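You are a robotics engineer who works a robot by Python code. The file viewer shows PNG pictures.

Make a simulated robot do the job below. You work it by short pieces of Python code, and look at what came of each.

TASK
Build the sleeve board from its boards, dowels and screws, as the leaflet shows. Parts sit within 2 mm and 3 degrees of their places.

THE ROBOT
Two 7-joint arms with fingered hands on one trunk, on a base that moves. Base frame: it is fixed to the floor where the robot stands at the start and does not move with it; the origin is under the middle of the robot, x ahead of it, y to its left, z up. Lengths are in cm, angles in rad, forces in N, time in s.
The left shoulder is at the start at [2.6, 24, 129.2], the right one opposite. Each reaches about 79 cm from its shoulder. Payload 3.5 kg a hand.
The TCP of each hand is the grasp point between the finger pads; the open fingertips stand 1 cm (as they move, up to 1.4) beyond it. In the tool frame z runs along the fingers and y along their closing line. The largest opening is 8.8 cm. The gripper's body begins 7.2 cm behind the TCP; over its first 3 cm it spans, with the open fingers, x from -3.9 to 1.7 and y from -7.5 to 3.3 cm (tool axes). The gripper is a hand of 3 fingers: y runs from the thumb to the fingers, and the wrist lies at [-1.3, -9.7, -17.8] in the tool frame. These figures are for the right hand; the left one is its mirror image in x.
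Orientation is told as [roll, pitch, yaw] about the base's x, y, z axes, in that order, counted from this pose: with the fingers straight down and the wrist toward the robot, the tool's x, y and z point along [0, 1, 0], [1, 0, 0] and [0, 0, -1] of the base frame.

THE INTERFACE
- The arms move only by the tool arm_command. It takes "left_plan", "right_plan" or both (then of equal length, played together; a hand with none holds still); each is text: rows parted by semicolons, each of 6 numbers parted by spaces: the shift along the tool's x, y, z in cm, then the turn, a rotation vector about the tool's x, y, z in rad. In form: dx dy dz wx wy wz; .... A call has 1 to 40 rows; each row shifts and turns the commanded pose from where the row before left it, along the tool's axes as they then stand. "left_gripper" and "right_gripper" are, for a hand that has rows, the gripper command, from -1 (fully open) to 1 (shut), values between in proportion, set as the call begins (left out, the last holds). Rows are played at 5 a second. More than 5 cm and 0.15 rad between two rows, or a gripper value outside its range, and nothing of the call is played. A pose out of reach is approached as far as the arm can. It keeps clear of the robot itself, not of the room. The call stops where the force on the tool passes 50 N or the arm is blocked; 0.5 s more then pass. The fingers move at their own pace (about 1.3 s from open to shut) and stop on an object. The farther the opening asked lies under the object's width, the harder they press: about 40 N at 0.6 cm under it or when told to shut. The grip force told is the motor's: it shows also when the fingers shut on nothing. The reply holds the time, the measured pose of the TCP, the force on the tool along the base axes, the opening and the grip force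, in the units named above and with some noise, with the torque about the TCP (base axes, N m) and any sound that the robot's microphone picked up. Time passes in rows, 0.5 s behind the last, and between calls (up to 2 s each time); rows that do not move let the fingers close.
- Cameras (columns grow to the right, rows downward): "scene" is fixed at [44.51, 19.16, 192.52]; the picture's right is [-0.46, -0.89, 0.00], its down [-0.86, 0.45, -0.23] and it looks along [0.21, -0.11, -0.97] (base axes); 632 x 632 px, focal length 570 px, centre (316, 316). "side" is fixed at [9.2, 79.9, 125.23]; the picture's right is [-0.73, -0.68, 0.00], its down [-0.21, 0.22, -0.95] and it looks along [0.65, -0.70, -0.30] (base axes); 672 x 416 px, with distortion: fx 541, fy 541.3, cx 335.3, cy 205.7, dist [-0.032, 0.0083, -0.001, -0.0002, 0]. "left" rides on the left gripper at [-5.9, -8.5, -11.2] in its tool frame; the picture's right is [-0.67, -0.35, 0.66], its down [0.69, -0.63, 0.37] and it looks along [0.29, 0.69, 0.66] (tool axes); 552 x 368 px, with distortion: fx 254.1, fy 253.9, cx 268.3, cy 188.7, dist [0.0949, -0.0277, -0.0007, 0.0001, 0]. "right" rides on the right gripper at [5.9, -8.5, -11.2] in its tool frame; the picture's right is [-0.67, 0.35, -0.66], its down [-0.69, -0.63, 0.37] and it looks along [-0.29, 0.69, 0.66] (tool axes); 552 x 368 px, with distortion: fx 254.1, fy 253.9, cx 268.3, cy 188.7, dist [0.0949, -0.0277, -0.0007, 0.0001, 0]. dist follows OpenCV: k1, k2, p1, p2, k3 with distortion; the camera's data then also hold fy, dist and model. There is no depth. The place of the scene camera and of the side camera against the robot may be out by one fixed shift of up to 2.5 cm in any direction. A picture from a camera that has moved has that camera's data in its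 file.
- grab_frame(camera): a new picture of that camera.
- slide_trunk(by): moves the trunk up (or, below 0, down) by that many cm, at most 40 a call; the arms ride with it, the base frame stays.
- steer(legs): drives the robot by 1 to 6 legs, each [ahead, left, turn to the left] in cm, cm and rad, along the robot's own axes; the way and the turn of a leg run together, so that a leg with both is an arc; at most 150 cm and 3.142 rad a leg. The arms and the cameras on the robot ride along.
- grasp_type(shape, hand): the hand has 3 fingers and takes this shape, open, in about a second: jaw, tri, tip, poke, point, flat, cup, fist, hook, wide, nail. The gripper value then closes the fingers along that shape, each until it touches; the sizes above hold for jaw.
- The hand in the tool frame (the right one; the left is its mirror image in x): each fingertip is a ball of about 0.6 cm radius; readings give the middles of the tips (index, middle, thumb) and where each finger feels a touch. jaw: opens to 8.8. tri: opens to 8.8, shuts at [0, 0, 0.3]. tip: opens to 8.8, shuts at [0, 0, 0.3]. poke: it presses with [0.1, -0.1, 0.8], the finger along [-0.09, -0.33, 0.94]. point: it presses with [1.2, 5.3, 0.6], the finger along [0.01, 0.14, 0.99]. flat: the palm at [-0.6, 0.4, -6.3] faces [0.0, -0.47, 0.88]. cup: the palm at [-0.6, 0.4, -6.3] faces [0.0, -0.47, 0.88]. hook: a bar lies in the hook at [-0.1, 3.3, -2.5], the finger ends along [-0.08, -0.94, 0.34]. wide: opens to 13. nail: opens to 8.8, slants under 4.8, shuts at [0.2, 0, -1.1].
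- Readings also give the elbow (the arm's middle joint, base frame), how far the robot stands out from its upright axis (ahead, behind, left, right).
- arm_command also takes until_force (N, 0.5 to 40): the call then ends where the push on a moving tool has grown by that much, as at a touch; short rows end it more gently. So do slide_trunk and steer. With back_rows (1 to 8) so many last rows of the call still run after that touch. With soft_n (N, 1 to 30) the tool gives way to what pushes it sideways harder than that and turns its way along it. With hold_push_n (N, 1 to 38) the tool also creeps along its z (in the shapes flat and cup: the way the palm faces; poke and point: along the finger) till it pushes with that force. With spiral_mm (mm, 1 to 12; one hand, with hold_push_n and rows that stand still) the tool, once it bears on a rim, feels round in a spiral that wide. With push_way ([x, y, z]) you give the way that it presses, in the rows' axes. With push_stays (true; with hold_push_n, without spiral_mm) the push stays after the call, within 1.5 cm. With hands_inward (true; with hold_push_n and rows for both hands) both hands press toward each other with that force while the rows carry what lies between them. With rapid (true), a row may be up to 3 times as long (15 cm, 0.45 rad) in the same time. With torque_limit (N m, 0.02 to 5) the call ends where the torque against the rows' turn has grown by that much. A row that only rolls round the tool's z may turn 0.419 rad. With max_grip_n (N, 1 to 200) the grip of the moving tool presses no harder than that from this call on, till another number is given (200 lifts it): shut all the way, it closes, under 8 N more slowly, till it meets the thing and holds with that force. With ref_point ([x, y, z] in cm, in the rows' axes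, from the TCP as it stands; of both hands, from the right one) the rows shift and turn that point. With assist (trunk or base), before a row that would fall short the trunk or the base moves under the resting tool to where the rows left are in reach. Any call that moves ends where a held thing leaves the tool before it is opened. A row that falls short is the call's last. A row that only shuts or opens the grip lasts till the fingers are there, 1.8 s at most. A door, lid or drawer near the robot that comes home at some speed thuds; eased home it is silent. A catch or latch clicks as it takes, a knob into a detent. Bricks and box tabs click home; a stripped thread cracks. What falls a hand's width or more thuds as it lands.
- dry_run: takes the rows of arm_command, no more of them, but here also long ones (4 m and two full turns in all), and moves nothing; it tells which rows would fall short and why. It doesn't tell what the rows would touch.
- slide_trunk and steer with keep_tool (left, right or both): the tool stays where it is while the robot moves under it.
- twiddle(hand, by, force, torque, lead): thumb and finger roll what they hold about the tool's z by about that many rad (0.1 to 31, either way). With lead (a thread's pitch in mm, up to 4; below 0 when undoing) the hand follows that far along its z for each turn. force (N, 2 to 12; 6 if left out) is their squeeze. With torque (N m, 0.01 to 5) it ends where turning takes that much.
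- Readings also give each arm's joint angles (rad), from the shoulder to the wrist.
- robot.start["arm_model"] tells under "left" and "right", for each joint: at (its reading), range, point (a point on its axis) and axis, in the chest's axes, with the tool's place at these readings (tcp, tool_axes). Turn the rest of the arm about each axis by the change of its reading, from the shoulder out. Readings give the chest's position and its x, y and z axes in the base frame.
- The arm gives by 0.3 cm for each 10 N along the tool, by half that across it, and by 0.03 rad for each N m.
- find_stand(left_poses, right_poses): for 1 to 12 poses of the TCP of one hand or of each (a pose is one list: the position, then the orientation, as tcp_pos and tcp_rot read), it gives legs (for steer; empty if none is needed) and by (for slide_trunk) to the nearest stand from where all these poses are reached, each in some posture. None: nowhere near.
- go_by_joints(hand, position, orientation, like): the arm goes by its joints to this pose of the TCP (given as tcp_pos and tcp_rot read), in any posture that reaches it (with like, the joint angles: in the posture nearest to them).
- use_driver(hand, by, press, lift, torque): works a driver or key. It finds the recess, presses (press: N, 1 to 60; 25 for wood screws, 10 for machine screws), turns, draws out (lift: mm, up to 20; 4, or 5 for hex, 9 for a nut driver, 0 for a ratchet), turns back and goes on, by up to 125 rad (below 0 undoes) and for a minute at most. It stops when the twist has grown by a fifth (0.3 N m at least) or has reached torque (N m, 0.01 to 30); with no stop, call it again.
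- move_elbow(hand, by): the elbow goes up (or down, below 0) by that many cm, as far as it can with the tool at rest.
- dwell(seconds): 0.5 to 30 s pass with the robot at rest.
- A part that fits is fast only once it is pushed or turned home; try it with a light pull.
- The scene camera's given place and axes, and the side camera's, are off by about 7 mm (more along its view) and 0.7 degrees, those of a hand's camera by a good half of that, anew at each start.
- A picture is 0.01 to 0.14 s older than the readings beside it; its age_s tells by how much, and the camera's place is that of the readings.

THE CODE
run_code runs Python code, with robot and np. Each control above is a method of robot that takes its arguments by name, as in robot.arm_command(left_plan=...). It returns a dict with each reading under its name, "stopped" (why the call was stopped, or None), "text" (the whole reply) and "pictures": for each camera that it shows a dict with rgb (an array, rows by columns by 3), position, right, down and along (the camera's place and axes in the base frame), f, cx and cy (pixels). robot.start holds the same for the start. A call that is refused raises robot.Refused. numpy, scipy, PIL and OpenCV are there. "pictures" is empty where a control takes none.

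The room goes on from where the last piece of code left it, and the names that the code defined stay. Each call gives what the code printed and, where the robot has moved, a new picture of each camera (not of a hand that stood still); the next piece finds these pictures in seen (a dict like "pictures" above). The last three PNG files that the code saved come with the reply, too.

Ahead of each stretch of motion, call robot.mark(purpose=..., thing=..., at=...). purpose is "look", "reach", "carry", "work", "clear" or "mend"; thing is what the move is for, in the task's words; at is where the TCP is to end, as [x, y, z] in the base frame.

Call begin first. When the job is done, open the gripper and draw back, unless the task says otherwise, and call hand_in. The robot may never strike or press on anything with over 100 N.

Request:
begin()

```text
The code runs in /workdir/runs/start0.
clock: 0.0
left_tcp_pos: [42.56, 19.34, 109.92]
left_tcp_rot: [0.0, 0.003, 0.001]
left_contact_force: [0.5, 0.2, -0.1]
left_ft_torque: [0.02, 0.03, -0.01]
left_grip_width: 8.76
left_gripper_force: 0.0
left_shape: jaw
left_fingertips: [[-0.42, 4.85, 0.19], [0.91, 5.01, 0.28], [0.05, -4.98, 0.13]]
left_joint angles: [0.49, -0.079, 0.075, 2.265, 1.134, -2.836, 1.25]
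left_elbow: [17.59, 20.53, 103.69]
right_tcp_pos: [43.11, -22.84, 110.96]
right_tcp_rot: [-0.001, 0.0, -0.001]
right_contact_force: [0.2, -0.7, 0.6]
right_ft_torque: [-0.04, -0.01, -0.01]
right_grip_width: 8.75
right_gripper_force: 0.0
right_shape: jaw
right_fingertips: [[0.48, 4.95, 0.18], [-0.84, 4.97, 0.36], [0.06, -5.05, 0.07]]
right_joint angles: [0.565, -0.175, 0.284, 2.255, 1.059, -2.841, 1.016]
right_elbow: [19.19, -17.81, 104.5]
trunk travel left (down, up): [-36.5, 9.0]
robot x, y, heading: [0.06, -0.28, -0.002]
stands out: [49.5, 23.0, 30.5, 31.0]
chest position: [-2.07, -0.0, 129.05]
chest axes: [[0.9997, 0.0, -0.0248], [0.0, 1.0, 0.0], [0.0248, 0.0, 0.9997]]
at 0 s; pictures: scene, right, left, side
```

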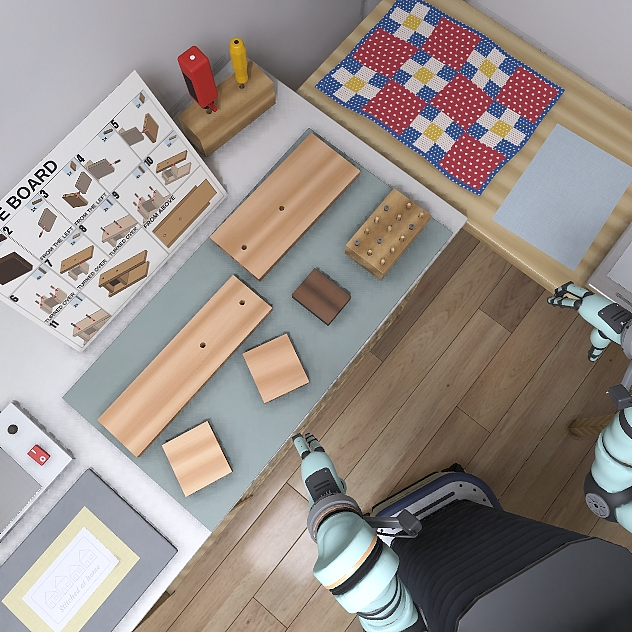

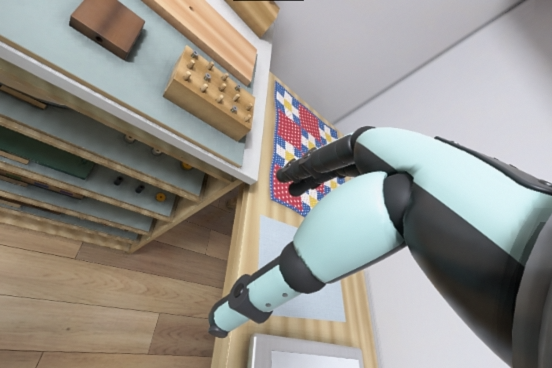

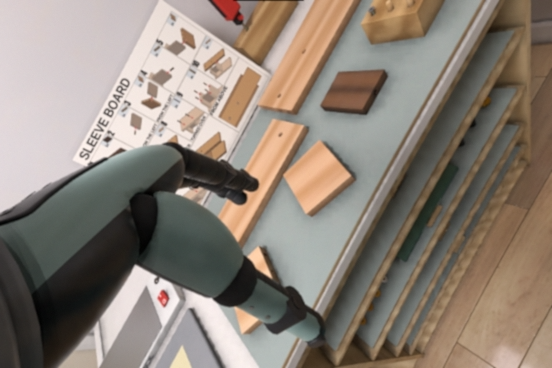

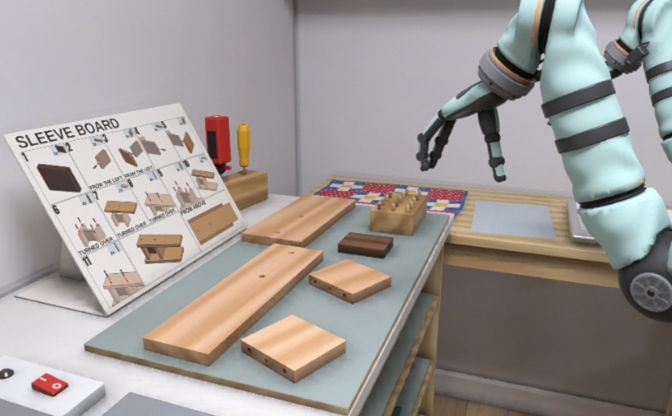

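```python
import os, json, cv2
from PIL import Image
print(os.getcwd(), os.listdir('.'))
s=robot.start
print(s.keys())
for k,v in s['pictures'].items():
    print(k,{a:(b if a!='rgb' else b.shape) for a,b in v.items()})
print(s['arm_model'])
def crop(img,x0,y0,x1,y1,sc,name):
    c=img[y0:y1,x0:x1]
    c=cv2.resize(c,None,fx=sc,fy=sc,interpolation=cv2.INTER_CUBIC)
    Image.fromarray(c).save(name)
crop(s['pictures']['scene']['rgb'],0,60,240,360,4,'a.png')
crop(s['pictures']['side']['rgb'],0,90,260,330,4,'b.png')
crop(s['pictures']['scene']['rgb'],180,20,460,340,4,'c.png')
```

```text
/workdir/runs/start0 ['now.json', '.link', '.new', '.mark', '.shown', 'printed.txt', 'pics']
dict_keys(['stopped', 'text', 'clock', 'left_tcp_pos', 'left_tcp_rot', 'left_contact_force', 'left_ft_torque', 'left_grip_width', 'left_gripper_force', 'left_shape', 'left_fingertips', 'left_joint angles', 'left_elbow', 'right_tcp_pos', 'right_tcp_rot', 'right_contact_force', 'right_ft_torque', 'right_grip_width', 'right_gripper_force', 'right_shape', 'right_fingertips', 'right_joint angles', 'right_elbow', 'trunk travel left (down, up)', 'robot x, y, heading', 'stands out', 'chest position', 'chest axes', 'pictures', 'arm_model'])
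scene {'position': array([ 44.51,  19.16, 192.52]), 'right': array([-0.4643, -0.8857,  0.    ]), 'down': array([-0.8609,  0.4514, -0.2348]), 'along': array([ 0.208, -0.109, -0.972]), 'f': 570.5, 'cx': 316.0, 'cy': 316.0, 'age_s': 0.041, 'rgb': (632, 632, 3)}
right {'position': array([ 34.71, -16.85, 122.01]), 'right': array([ 0.3468, -0.6705,  0.6558]), 'down': array([-0.631 , -0.6841, -0.3659]), 'along': array([ 0.694 , -0.287 , -0.6603]), 'f': 254.1, 'cx': 268.3, 'cy': 188.7, 'fy': 253.9, 'dist': array([ 0.0949, -0.0277, -0.0007,  0.0001,  0.    ]), 'model': 'radial', 'age_s': 0.028, 'rgb': (368, 552, 3)}
left {'position': array([ 33.98,  13.43, 121.18]), 'right': array([-0.3493, -0.6701, -0.6549]), 'down': array([-0.631 ,  0.6849, -0.3644]), 'along': array([ 0.6927,  0.286 , -0.662 ]), 'f': 254.1, 'cx': 268.3, 'cy': 188.7, 'fy': 253.9, 'dist': array([ 0.0949, -0.0277, -0.0007,  0.0001,  0.    ]), 'model': 'radial', 'age_s': 0.033, 'rgb': (368, 552, 3)}
side {'position': array([  9.2 ,  79.9 , 125.23]), 'right': array([-0.7307, -0.6827,  0.    ]), 'down': array([-0.206 ,  0.2205, -0.9534]), 'along': array([ 0.6508, -0.6967, -0.3018]), 'f': 541.0, 'cx': 335.3, 'cy': 205.7, 'fy': 541.3, 'dist': array([-0.032 ,  0.0083, -0.001 , -0.0002,  0.    ]), 'model': 'radial', 'age_s': 0.05, 'rgb': (416, 672, 3)}
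{'left': {'at': [0.49044, -0.07854, 0.07522, 2.26491, 1.13446, -2.83686, 1.24896], 'range': [[-1.15192, 2.96706], [-0.40143, 2.56563], [-2.56563, 2.56563], [0.03491, 2.51327], [-2.86234, 2.86234], [-2.86234, 2.86234], [-3.00197, 3.00197]], 'point': [[3.76, 17.3, 0.12], [4.7, 23.97, 0.34], [8.67, 22.97, -7.71], [20.5, 20.44, -25.21], [26.82, 20.27, -18.0], [34.69, 20.68, -0.23], [38.11, 20.68, -4.54]], 'axis': [[0.0005, -0.9553, -0.2955], [0.8813, -0.1392, 0.4515], [-0.4392, 0.1109, 0.8915], [-0.1074, -0.9917, 0.0704], [-0.4046, -0.0211, -0.9142], [-0.9544, -0.2741, -0.1184], [-0.6212, -0.0002, 0.7836]], 'slides': [False, False, False, False, False, False, False], 'tcp': [44.81, 19.42, -17.77], 'tool_axes': [[-0.0002, 1.0, 0.0002], [0.9997, 0.0002, 0.0245], [0.0245, 0.0002, -0.9997]]}, 'right': {'at': [0.56601, -0.17436, 0.28501, 2.25409, 1.05872, -2.8407, 1.01631], 'range': [[-1.15192, 2.96706], [-0.40143, 2.56563], [-2.56563, 2.56563], [0.03491, 2.51327], [-2.86234, 2.86234], [-2.86234, 2.86234], [-3.00197, 3.00197]], 'point': [[3.76, -17.3, 0.12], [4.83, -23.95, 0.41], [9.15, -22.01, -7.28], [21.78, -17.83, -23.88], [27.91, -19.65, -16.74], [35.28, -24.08, 0.7], [38.7, -24.08, -3.6]], 'axis': [[-0.0005, -0.9553, 0.2955], [-0.8431, -0.1585, -0.5139], [0.4787, 0.2146, -0.8514], [-0.0017, -0.9695, -0.2453], [0.3787, -0.2276, 0.8971], [0.8873, -0.4562, 0.0672], [0.6228, -0.0004, -0.7824]], 'slides': [False, False, False, False, False, False, False], 'tcp': [45.43, -22.82, -16.82], 'tool_axes': [[0.0004, 1.0, -0.0002], [0.9997, -0.0004, 0.0265], [0.0265, -0.0002, -0.9996]]}}
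at 0 s; pictures: a.png, b.png, c.png
```

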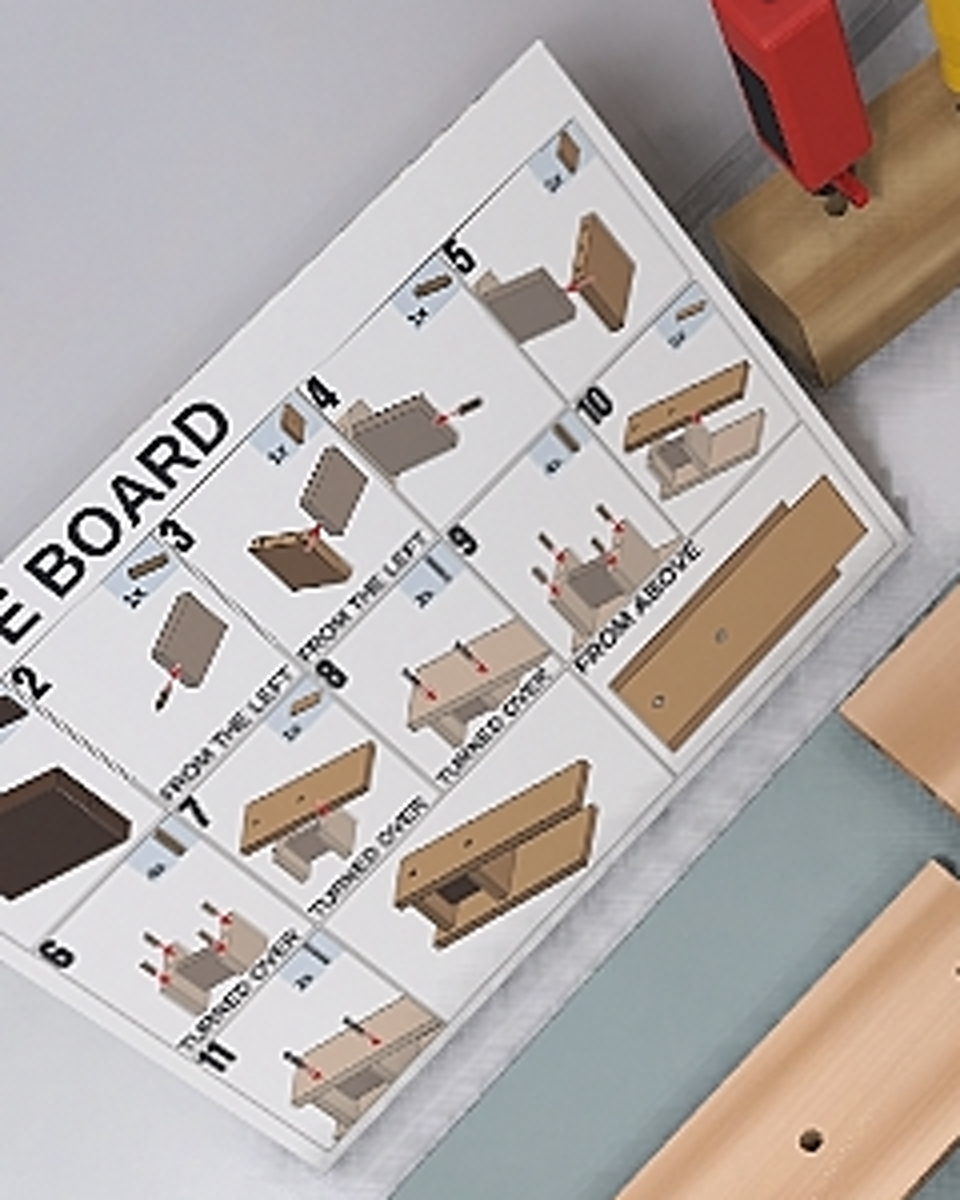

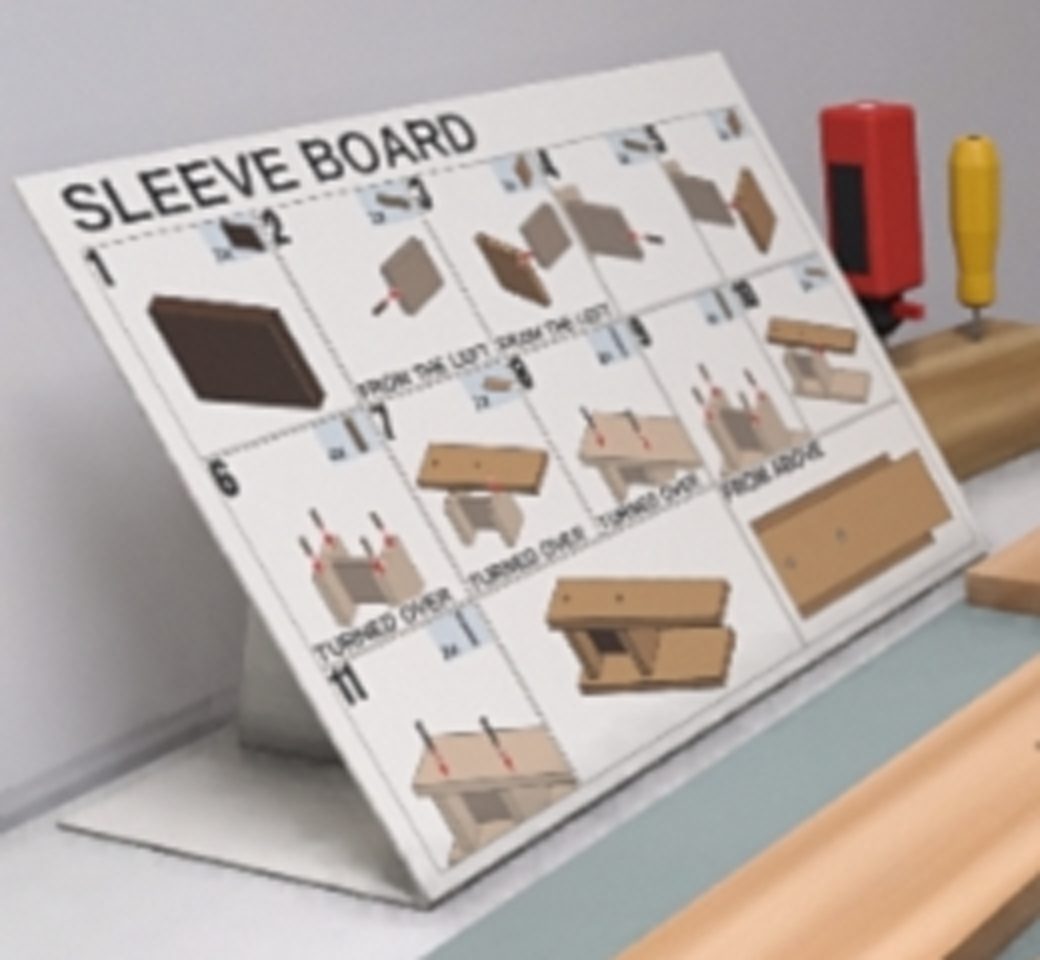

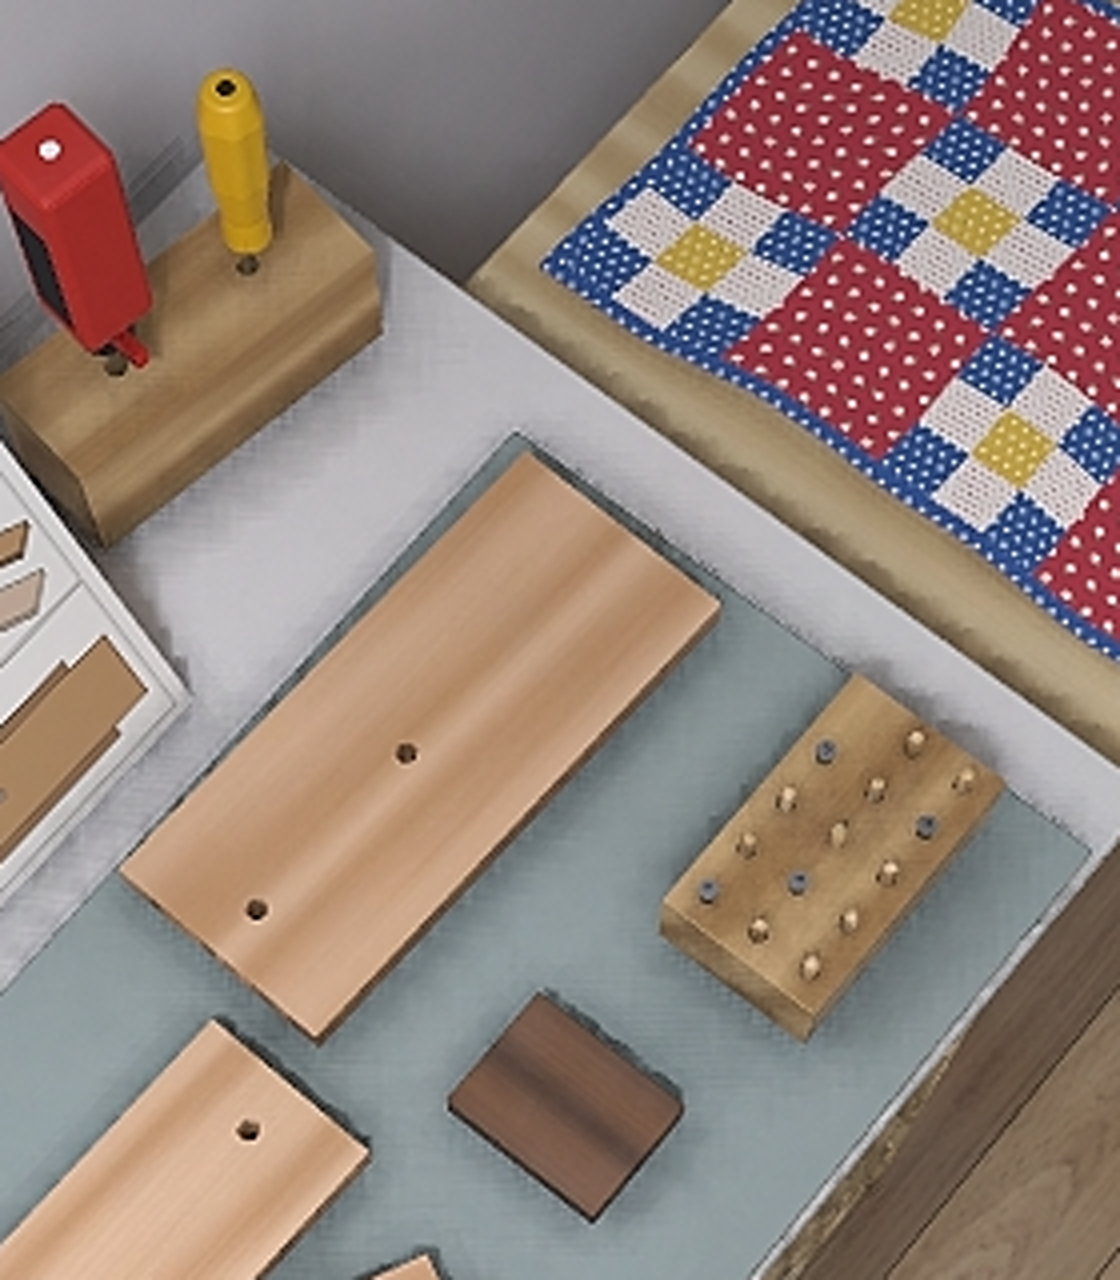

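```python
def grab(cam,n=1):
    ims=[]
    for i in range(n):
        r=robot.grab_frame(camera=cam)
        p=r['pictures'][cam] if 'pictures' in r else r
        ims.append(p['rgb'].astype(np.float32))
    p=dict(p); p['rgb']=np.clip(np.mean(ims,0)+.5,0,255).astype(np.uint8)
    return p
r=robot.grab_frame(camera='scene'); print(r.keys(), r.get('text'))
P0={c:grab(c,8) for c in ['scene','side','left','right']}
print(robot.grab_frame(camera='scene')['text'])
def rect(img,src,W,H,name):
    M=cv2.getPerspectiveTransform(np.float32(src),np.float32([[0,0],[W,0],[W,H],[0,H]]))
    o=cv2.warpPerspective(img,M,(W,H),flags=cv2.INTER_LANCZOS4)
    Image.fromarray(o).save(name)
rect(P0['side']['rgb'],[[3.5,134],[180.5,102.5],[247,229],[107,316]],1500,1000,'a.png')
# scene: top-left corner off picture
rect(P0['scene']['rgb'],[[-53,238],[135,70],[228,196],[82,352]],1500,1000,'b.png')
```

```text
dict_keys(['stopped', 'text', 'taken', 'pictures']) taken
taken
at 0 s; pictures: a.png, b.png
```

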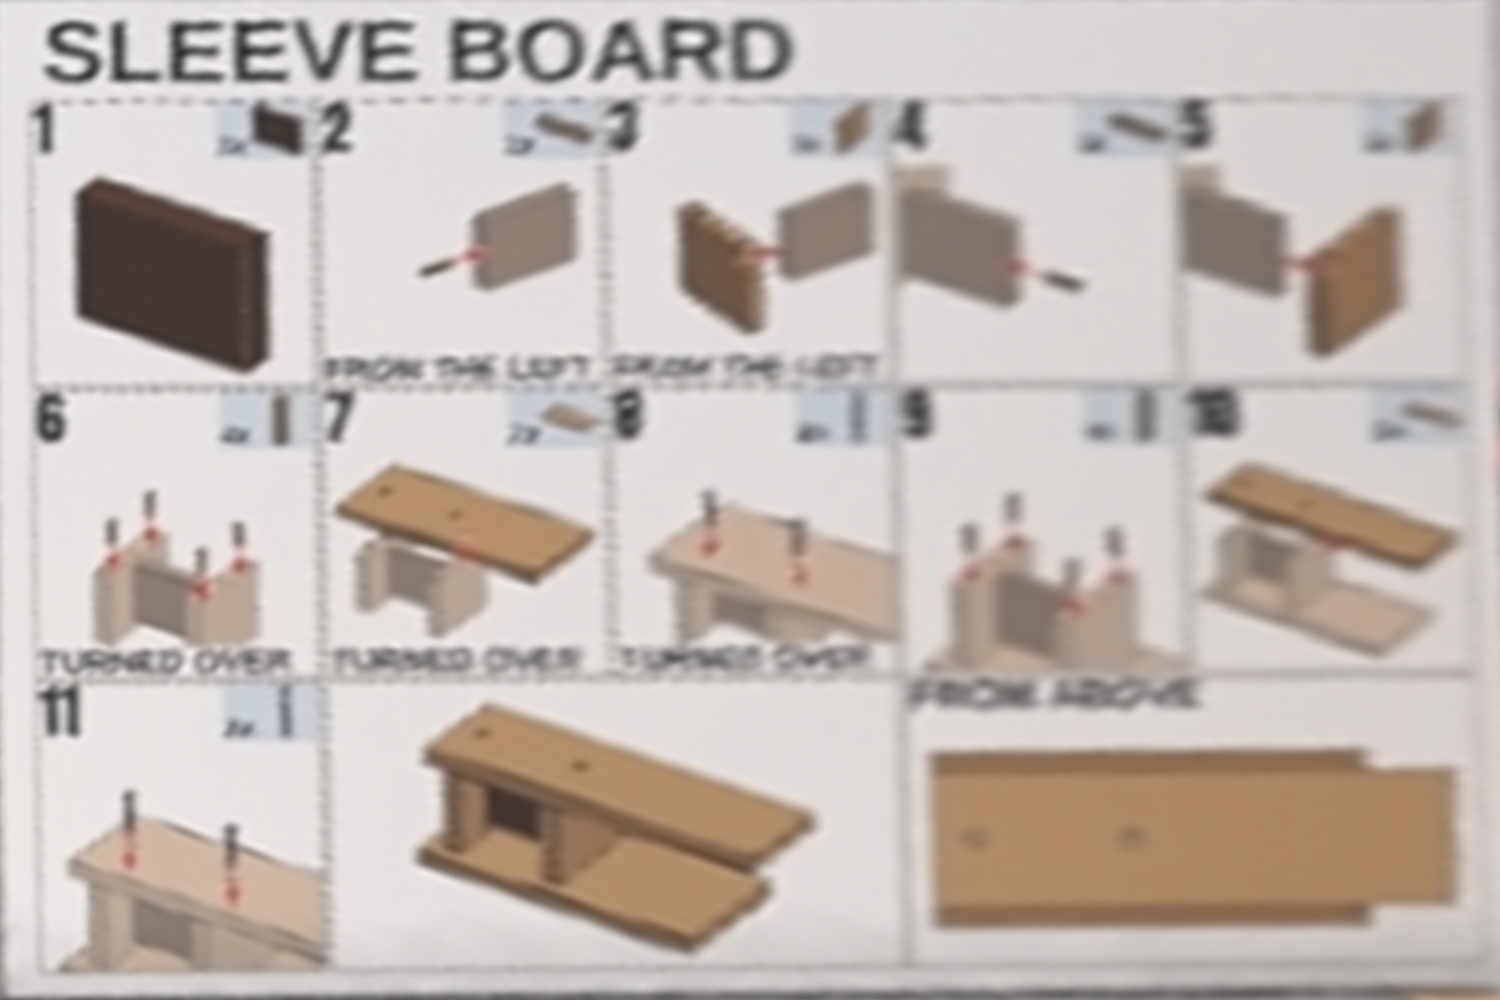

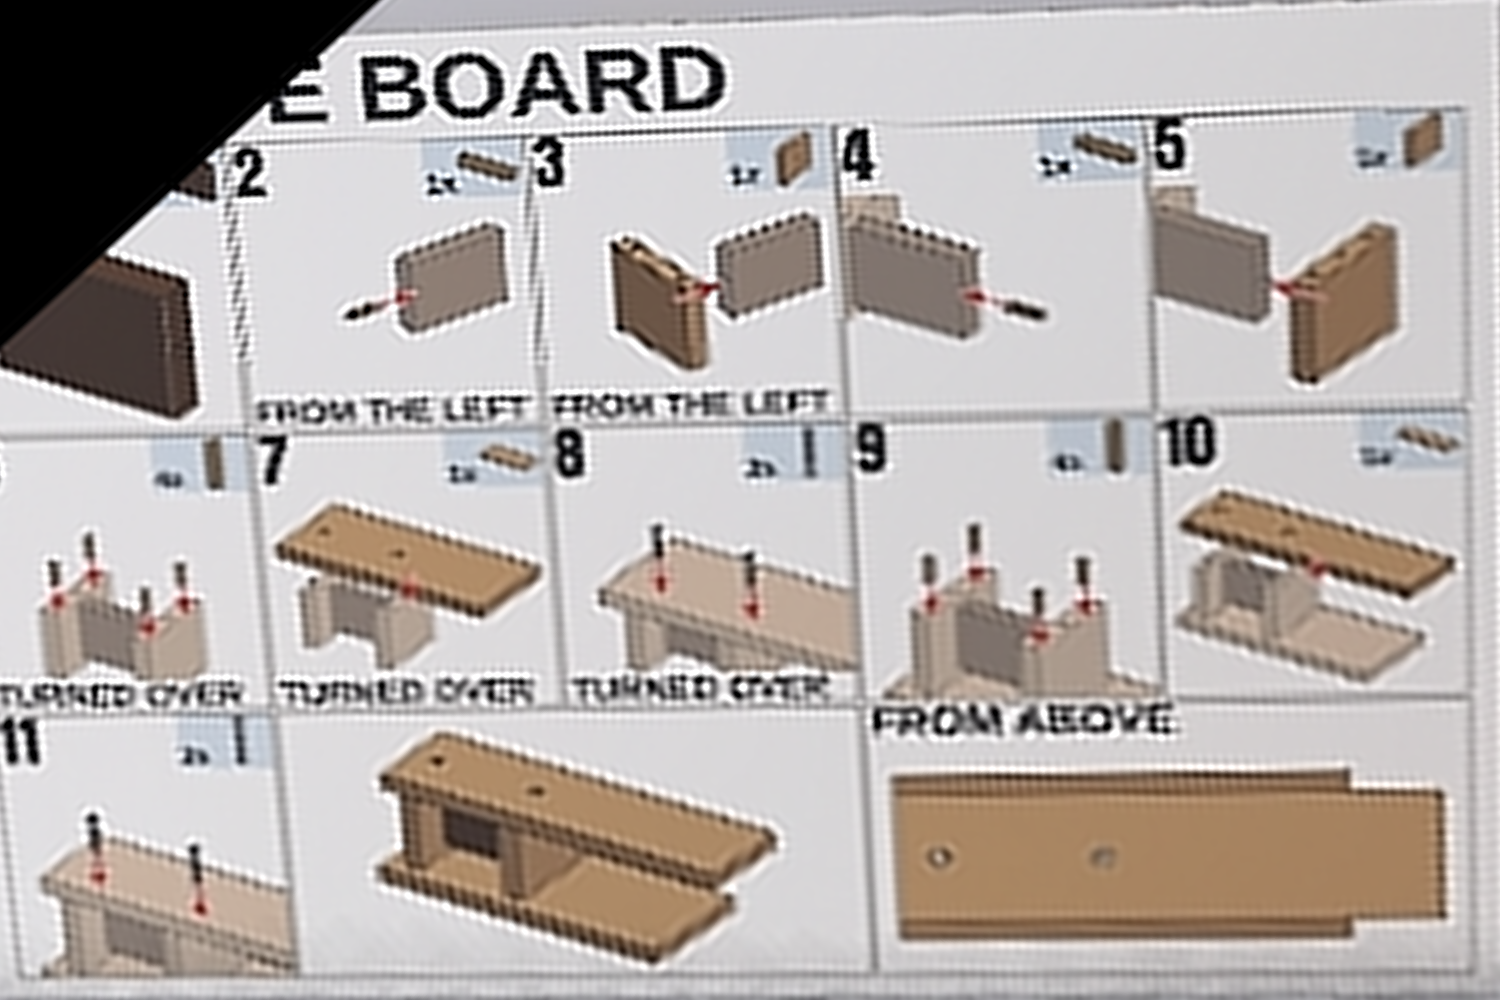

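```python
crop(P0['scene']['rgb'],80,250,380,520,4,'a.png')
crop(P0['side']['rgb'],220,170,470,400,5,'b.png')
crop(P0['left']['rgb'],200,0,480,260,4,'c.png')
```

```text
at 0 s; pictures: a.png, b.png, c.png
```

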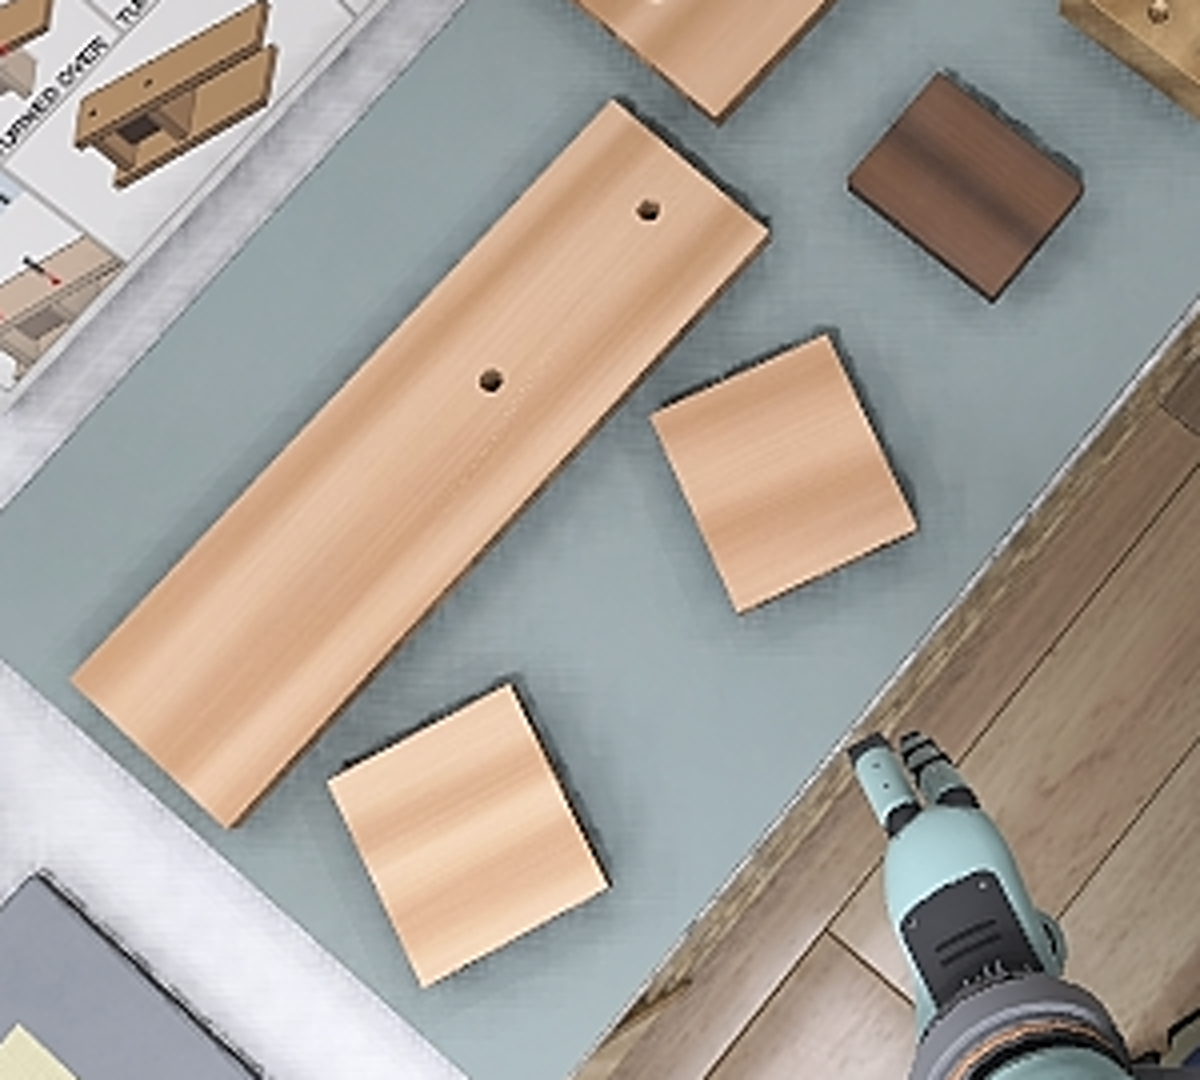

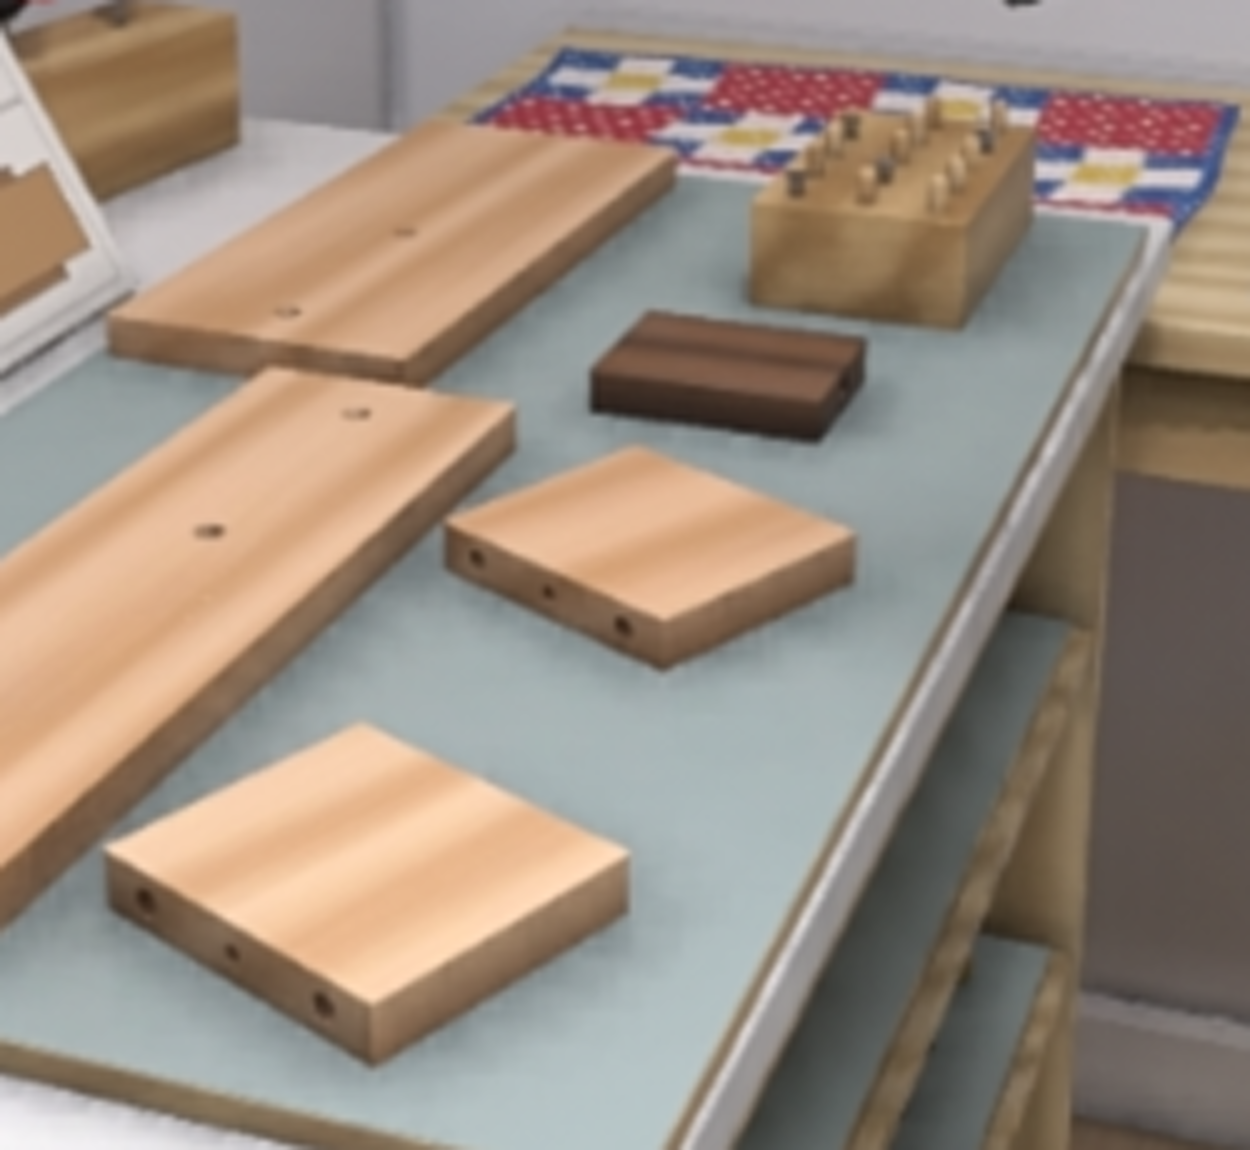

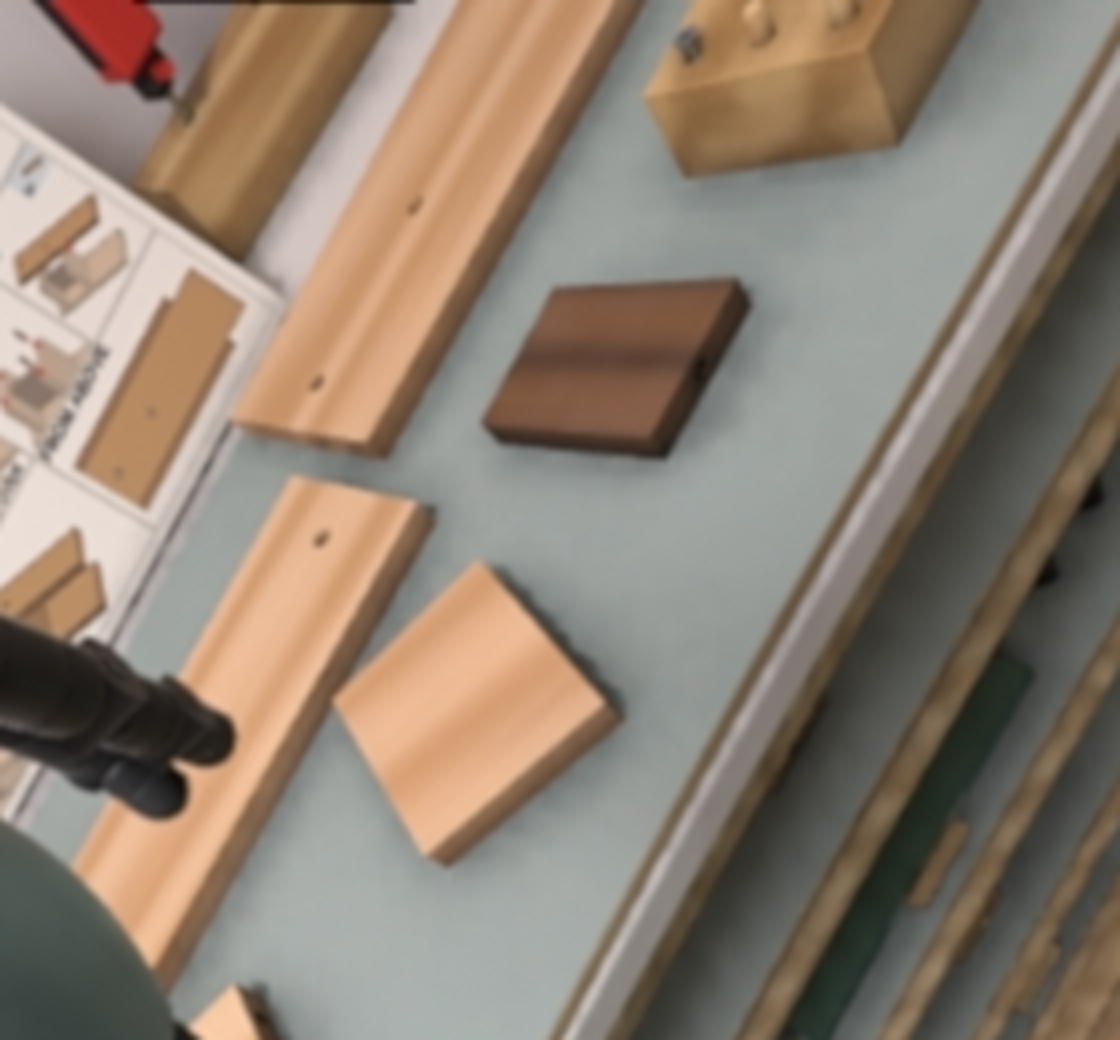

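```python
crop(P0['right']['rgb'],40,0,290,170,5,'a.png')
crop(P0['side']['rgb'],190,100,290,220,9,'b.png')
crop(P0['scene']['rgb'],335,175,440,290,10,'c.png')
```

```text
at 0 s; pictures: a.png, b.png, c.png
```

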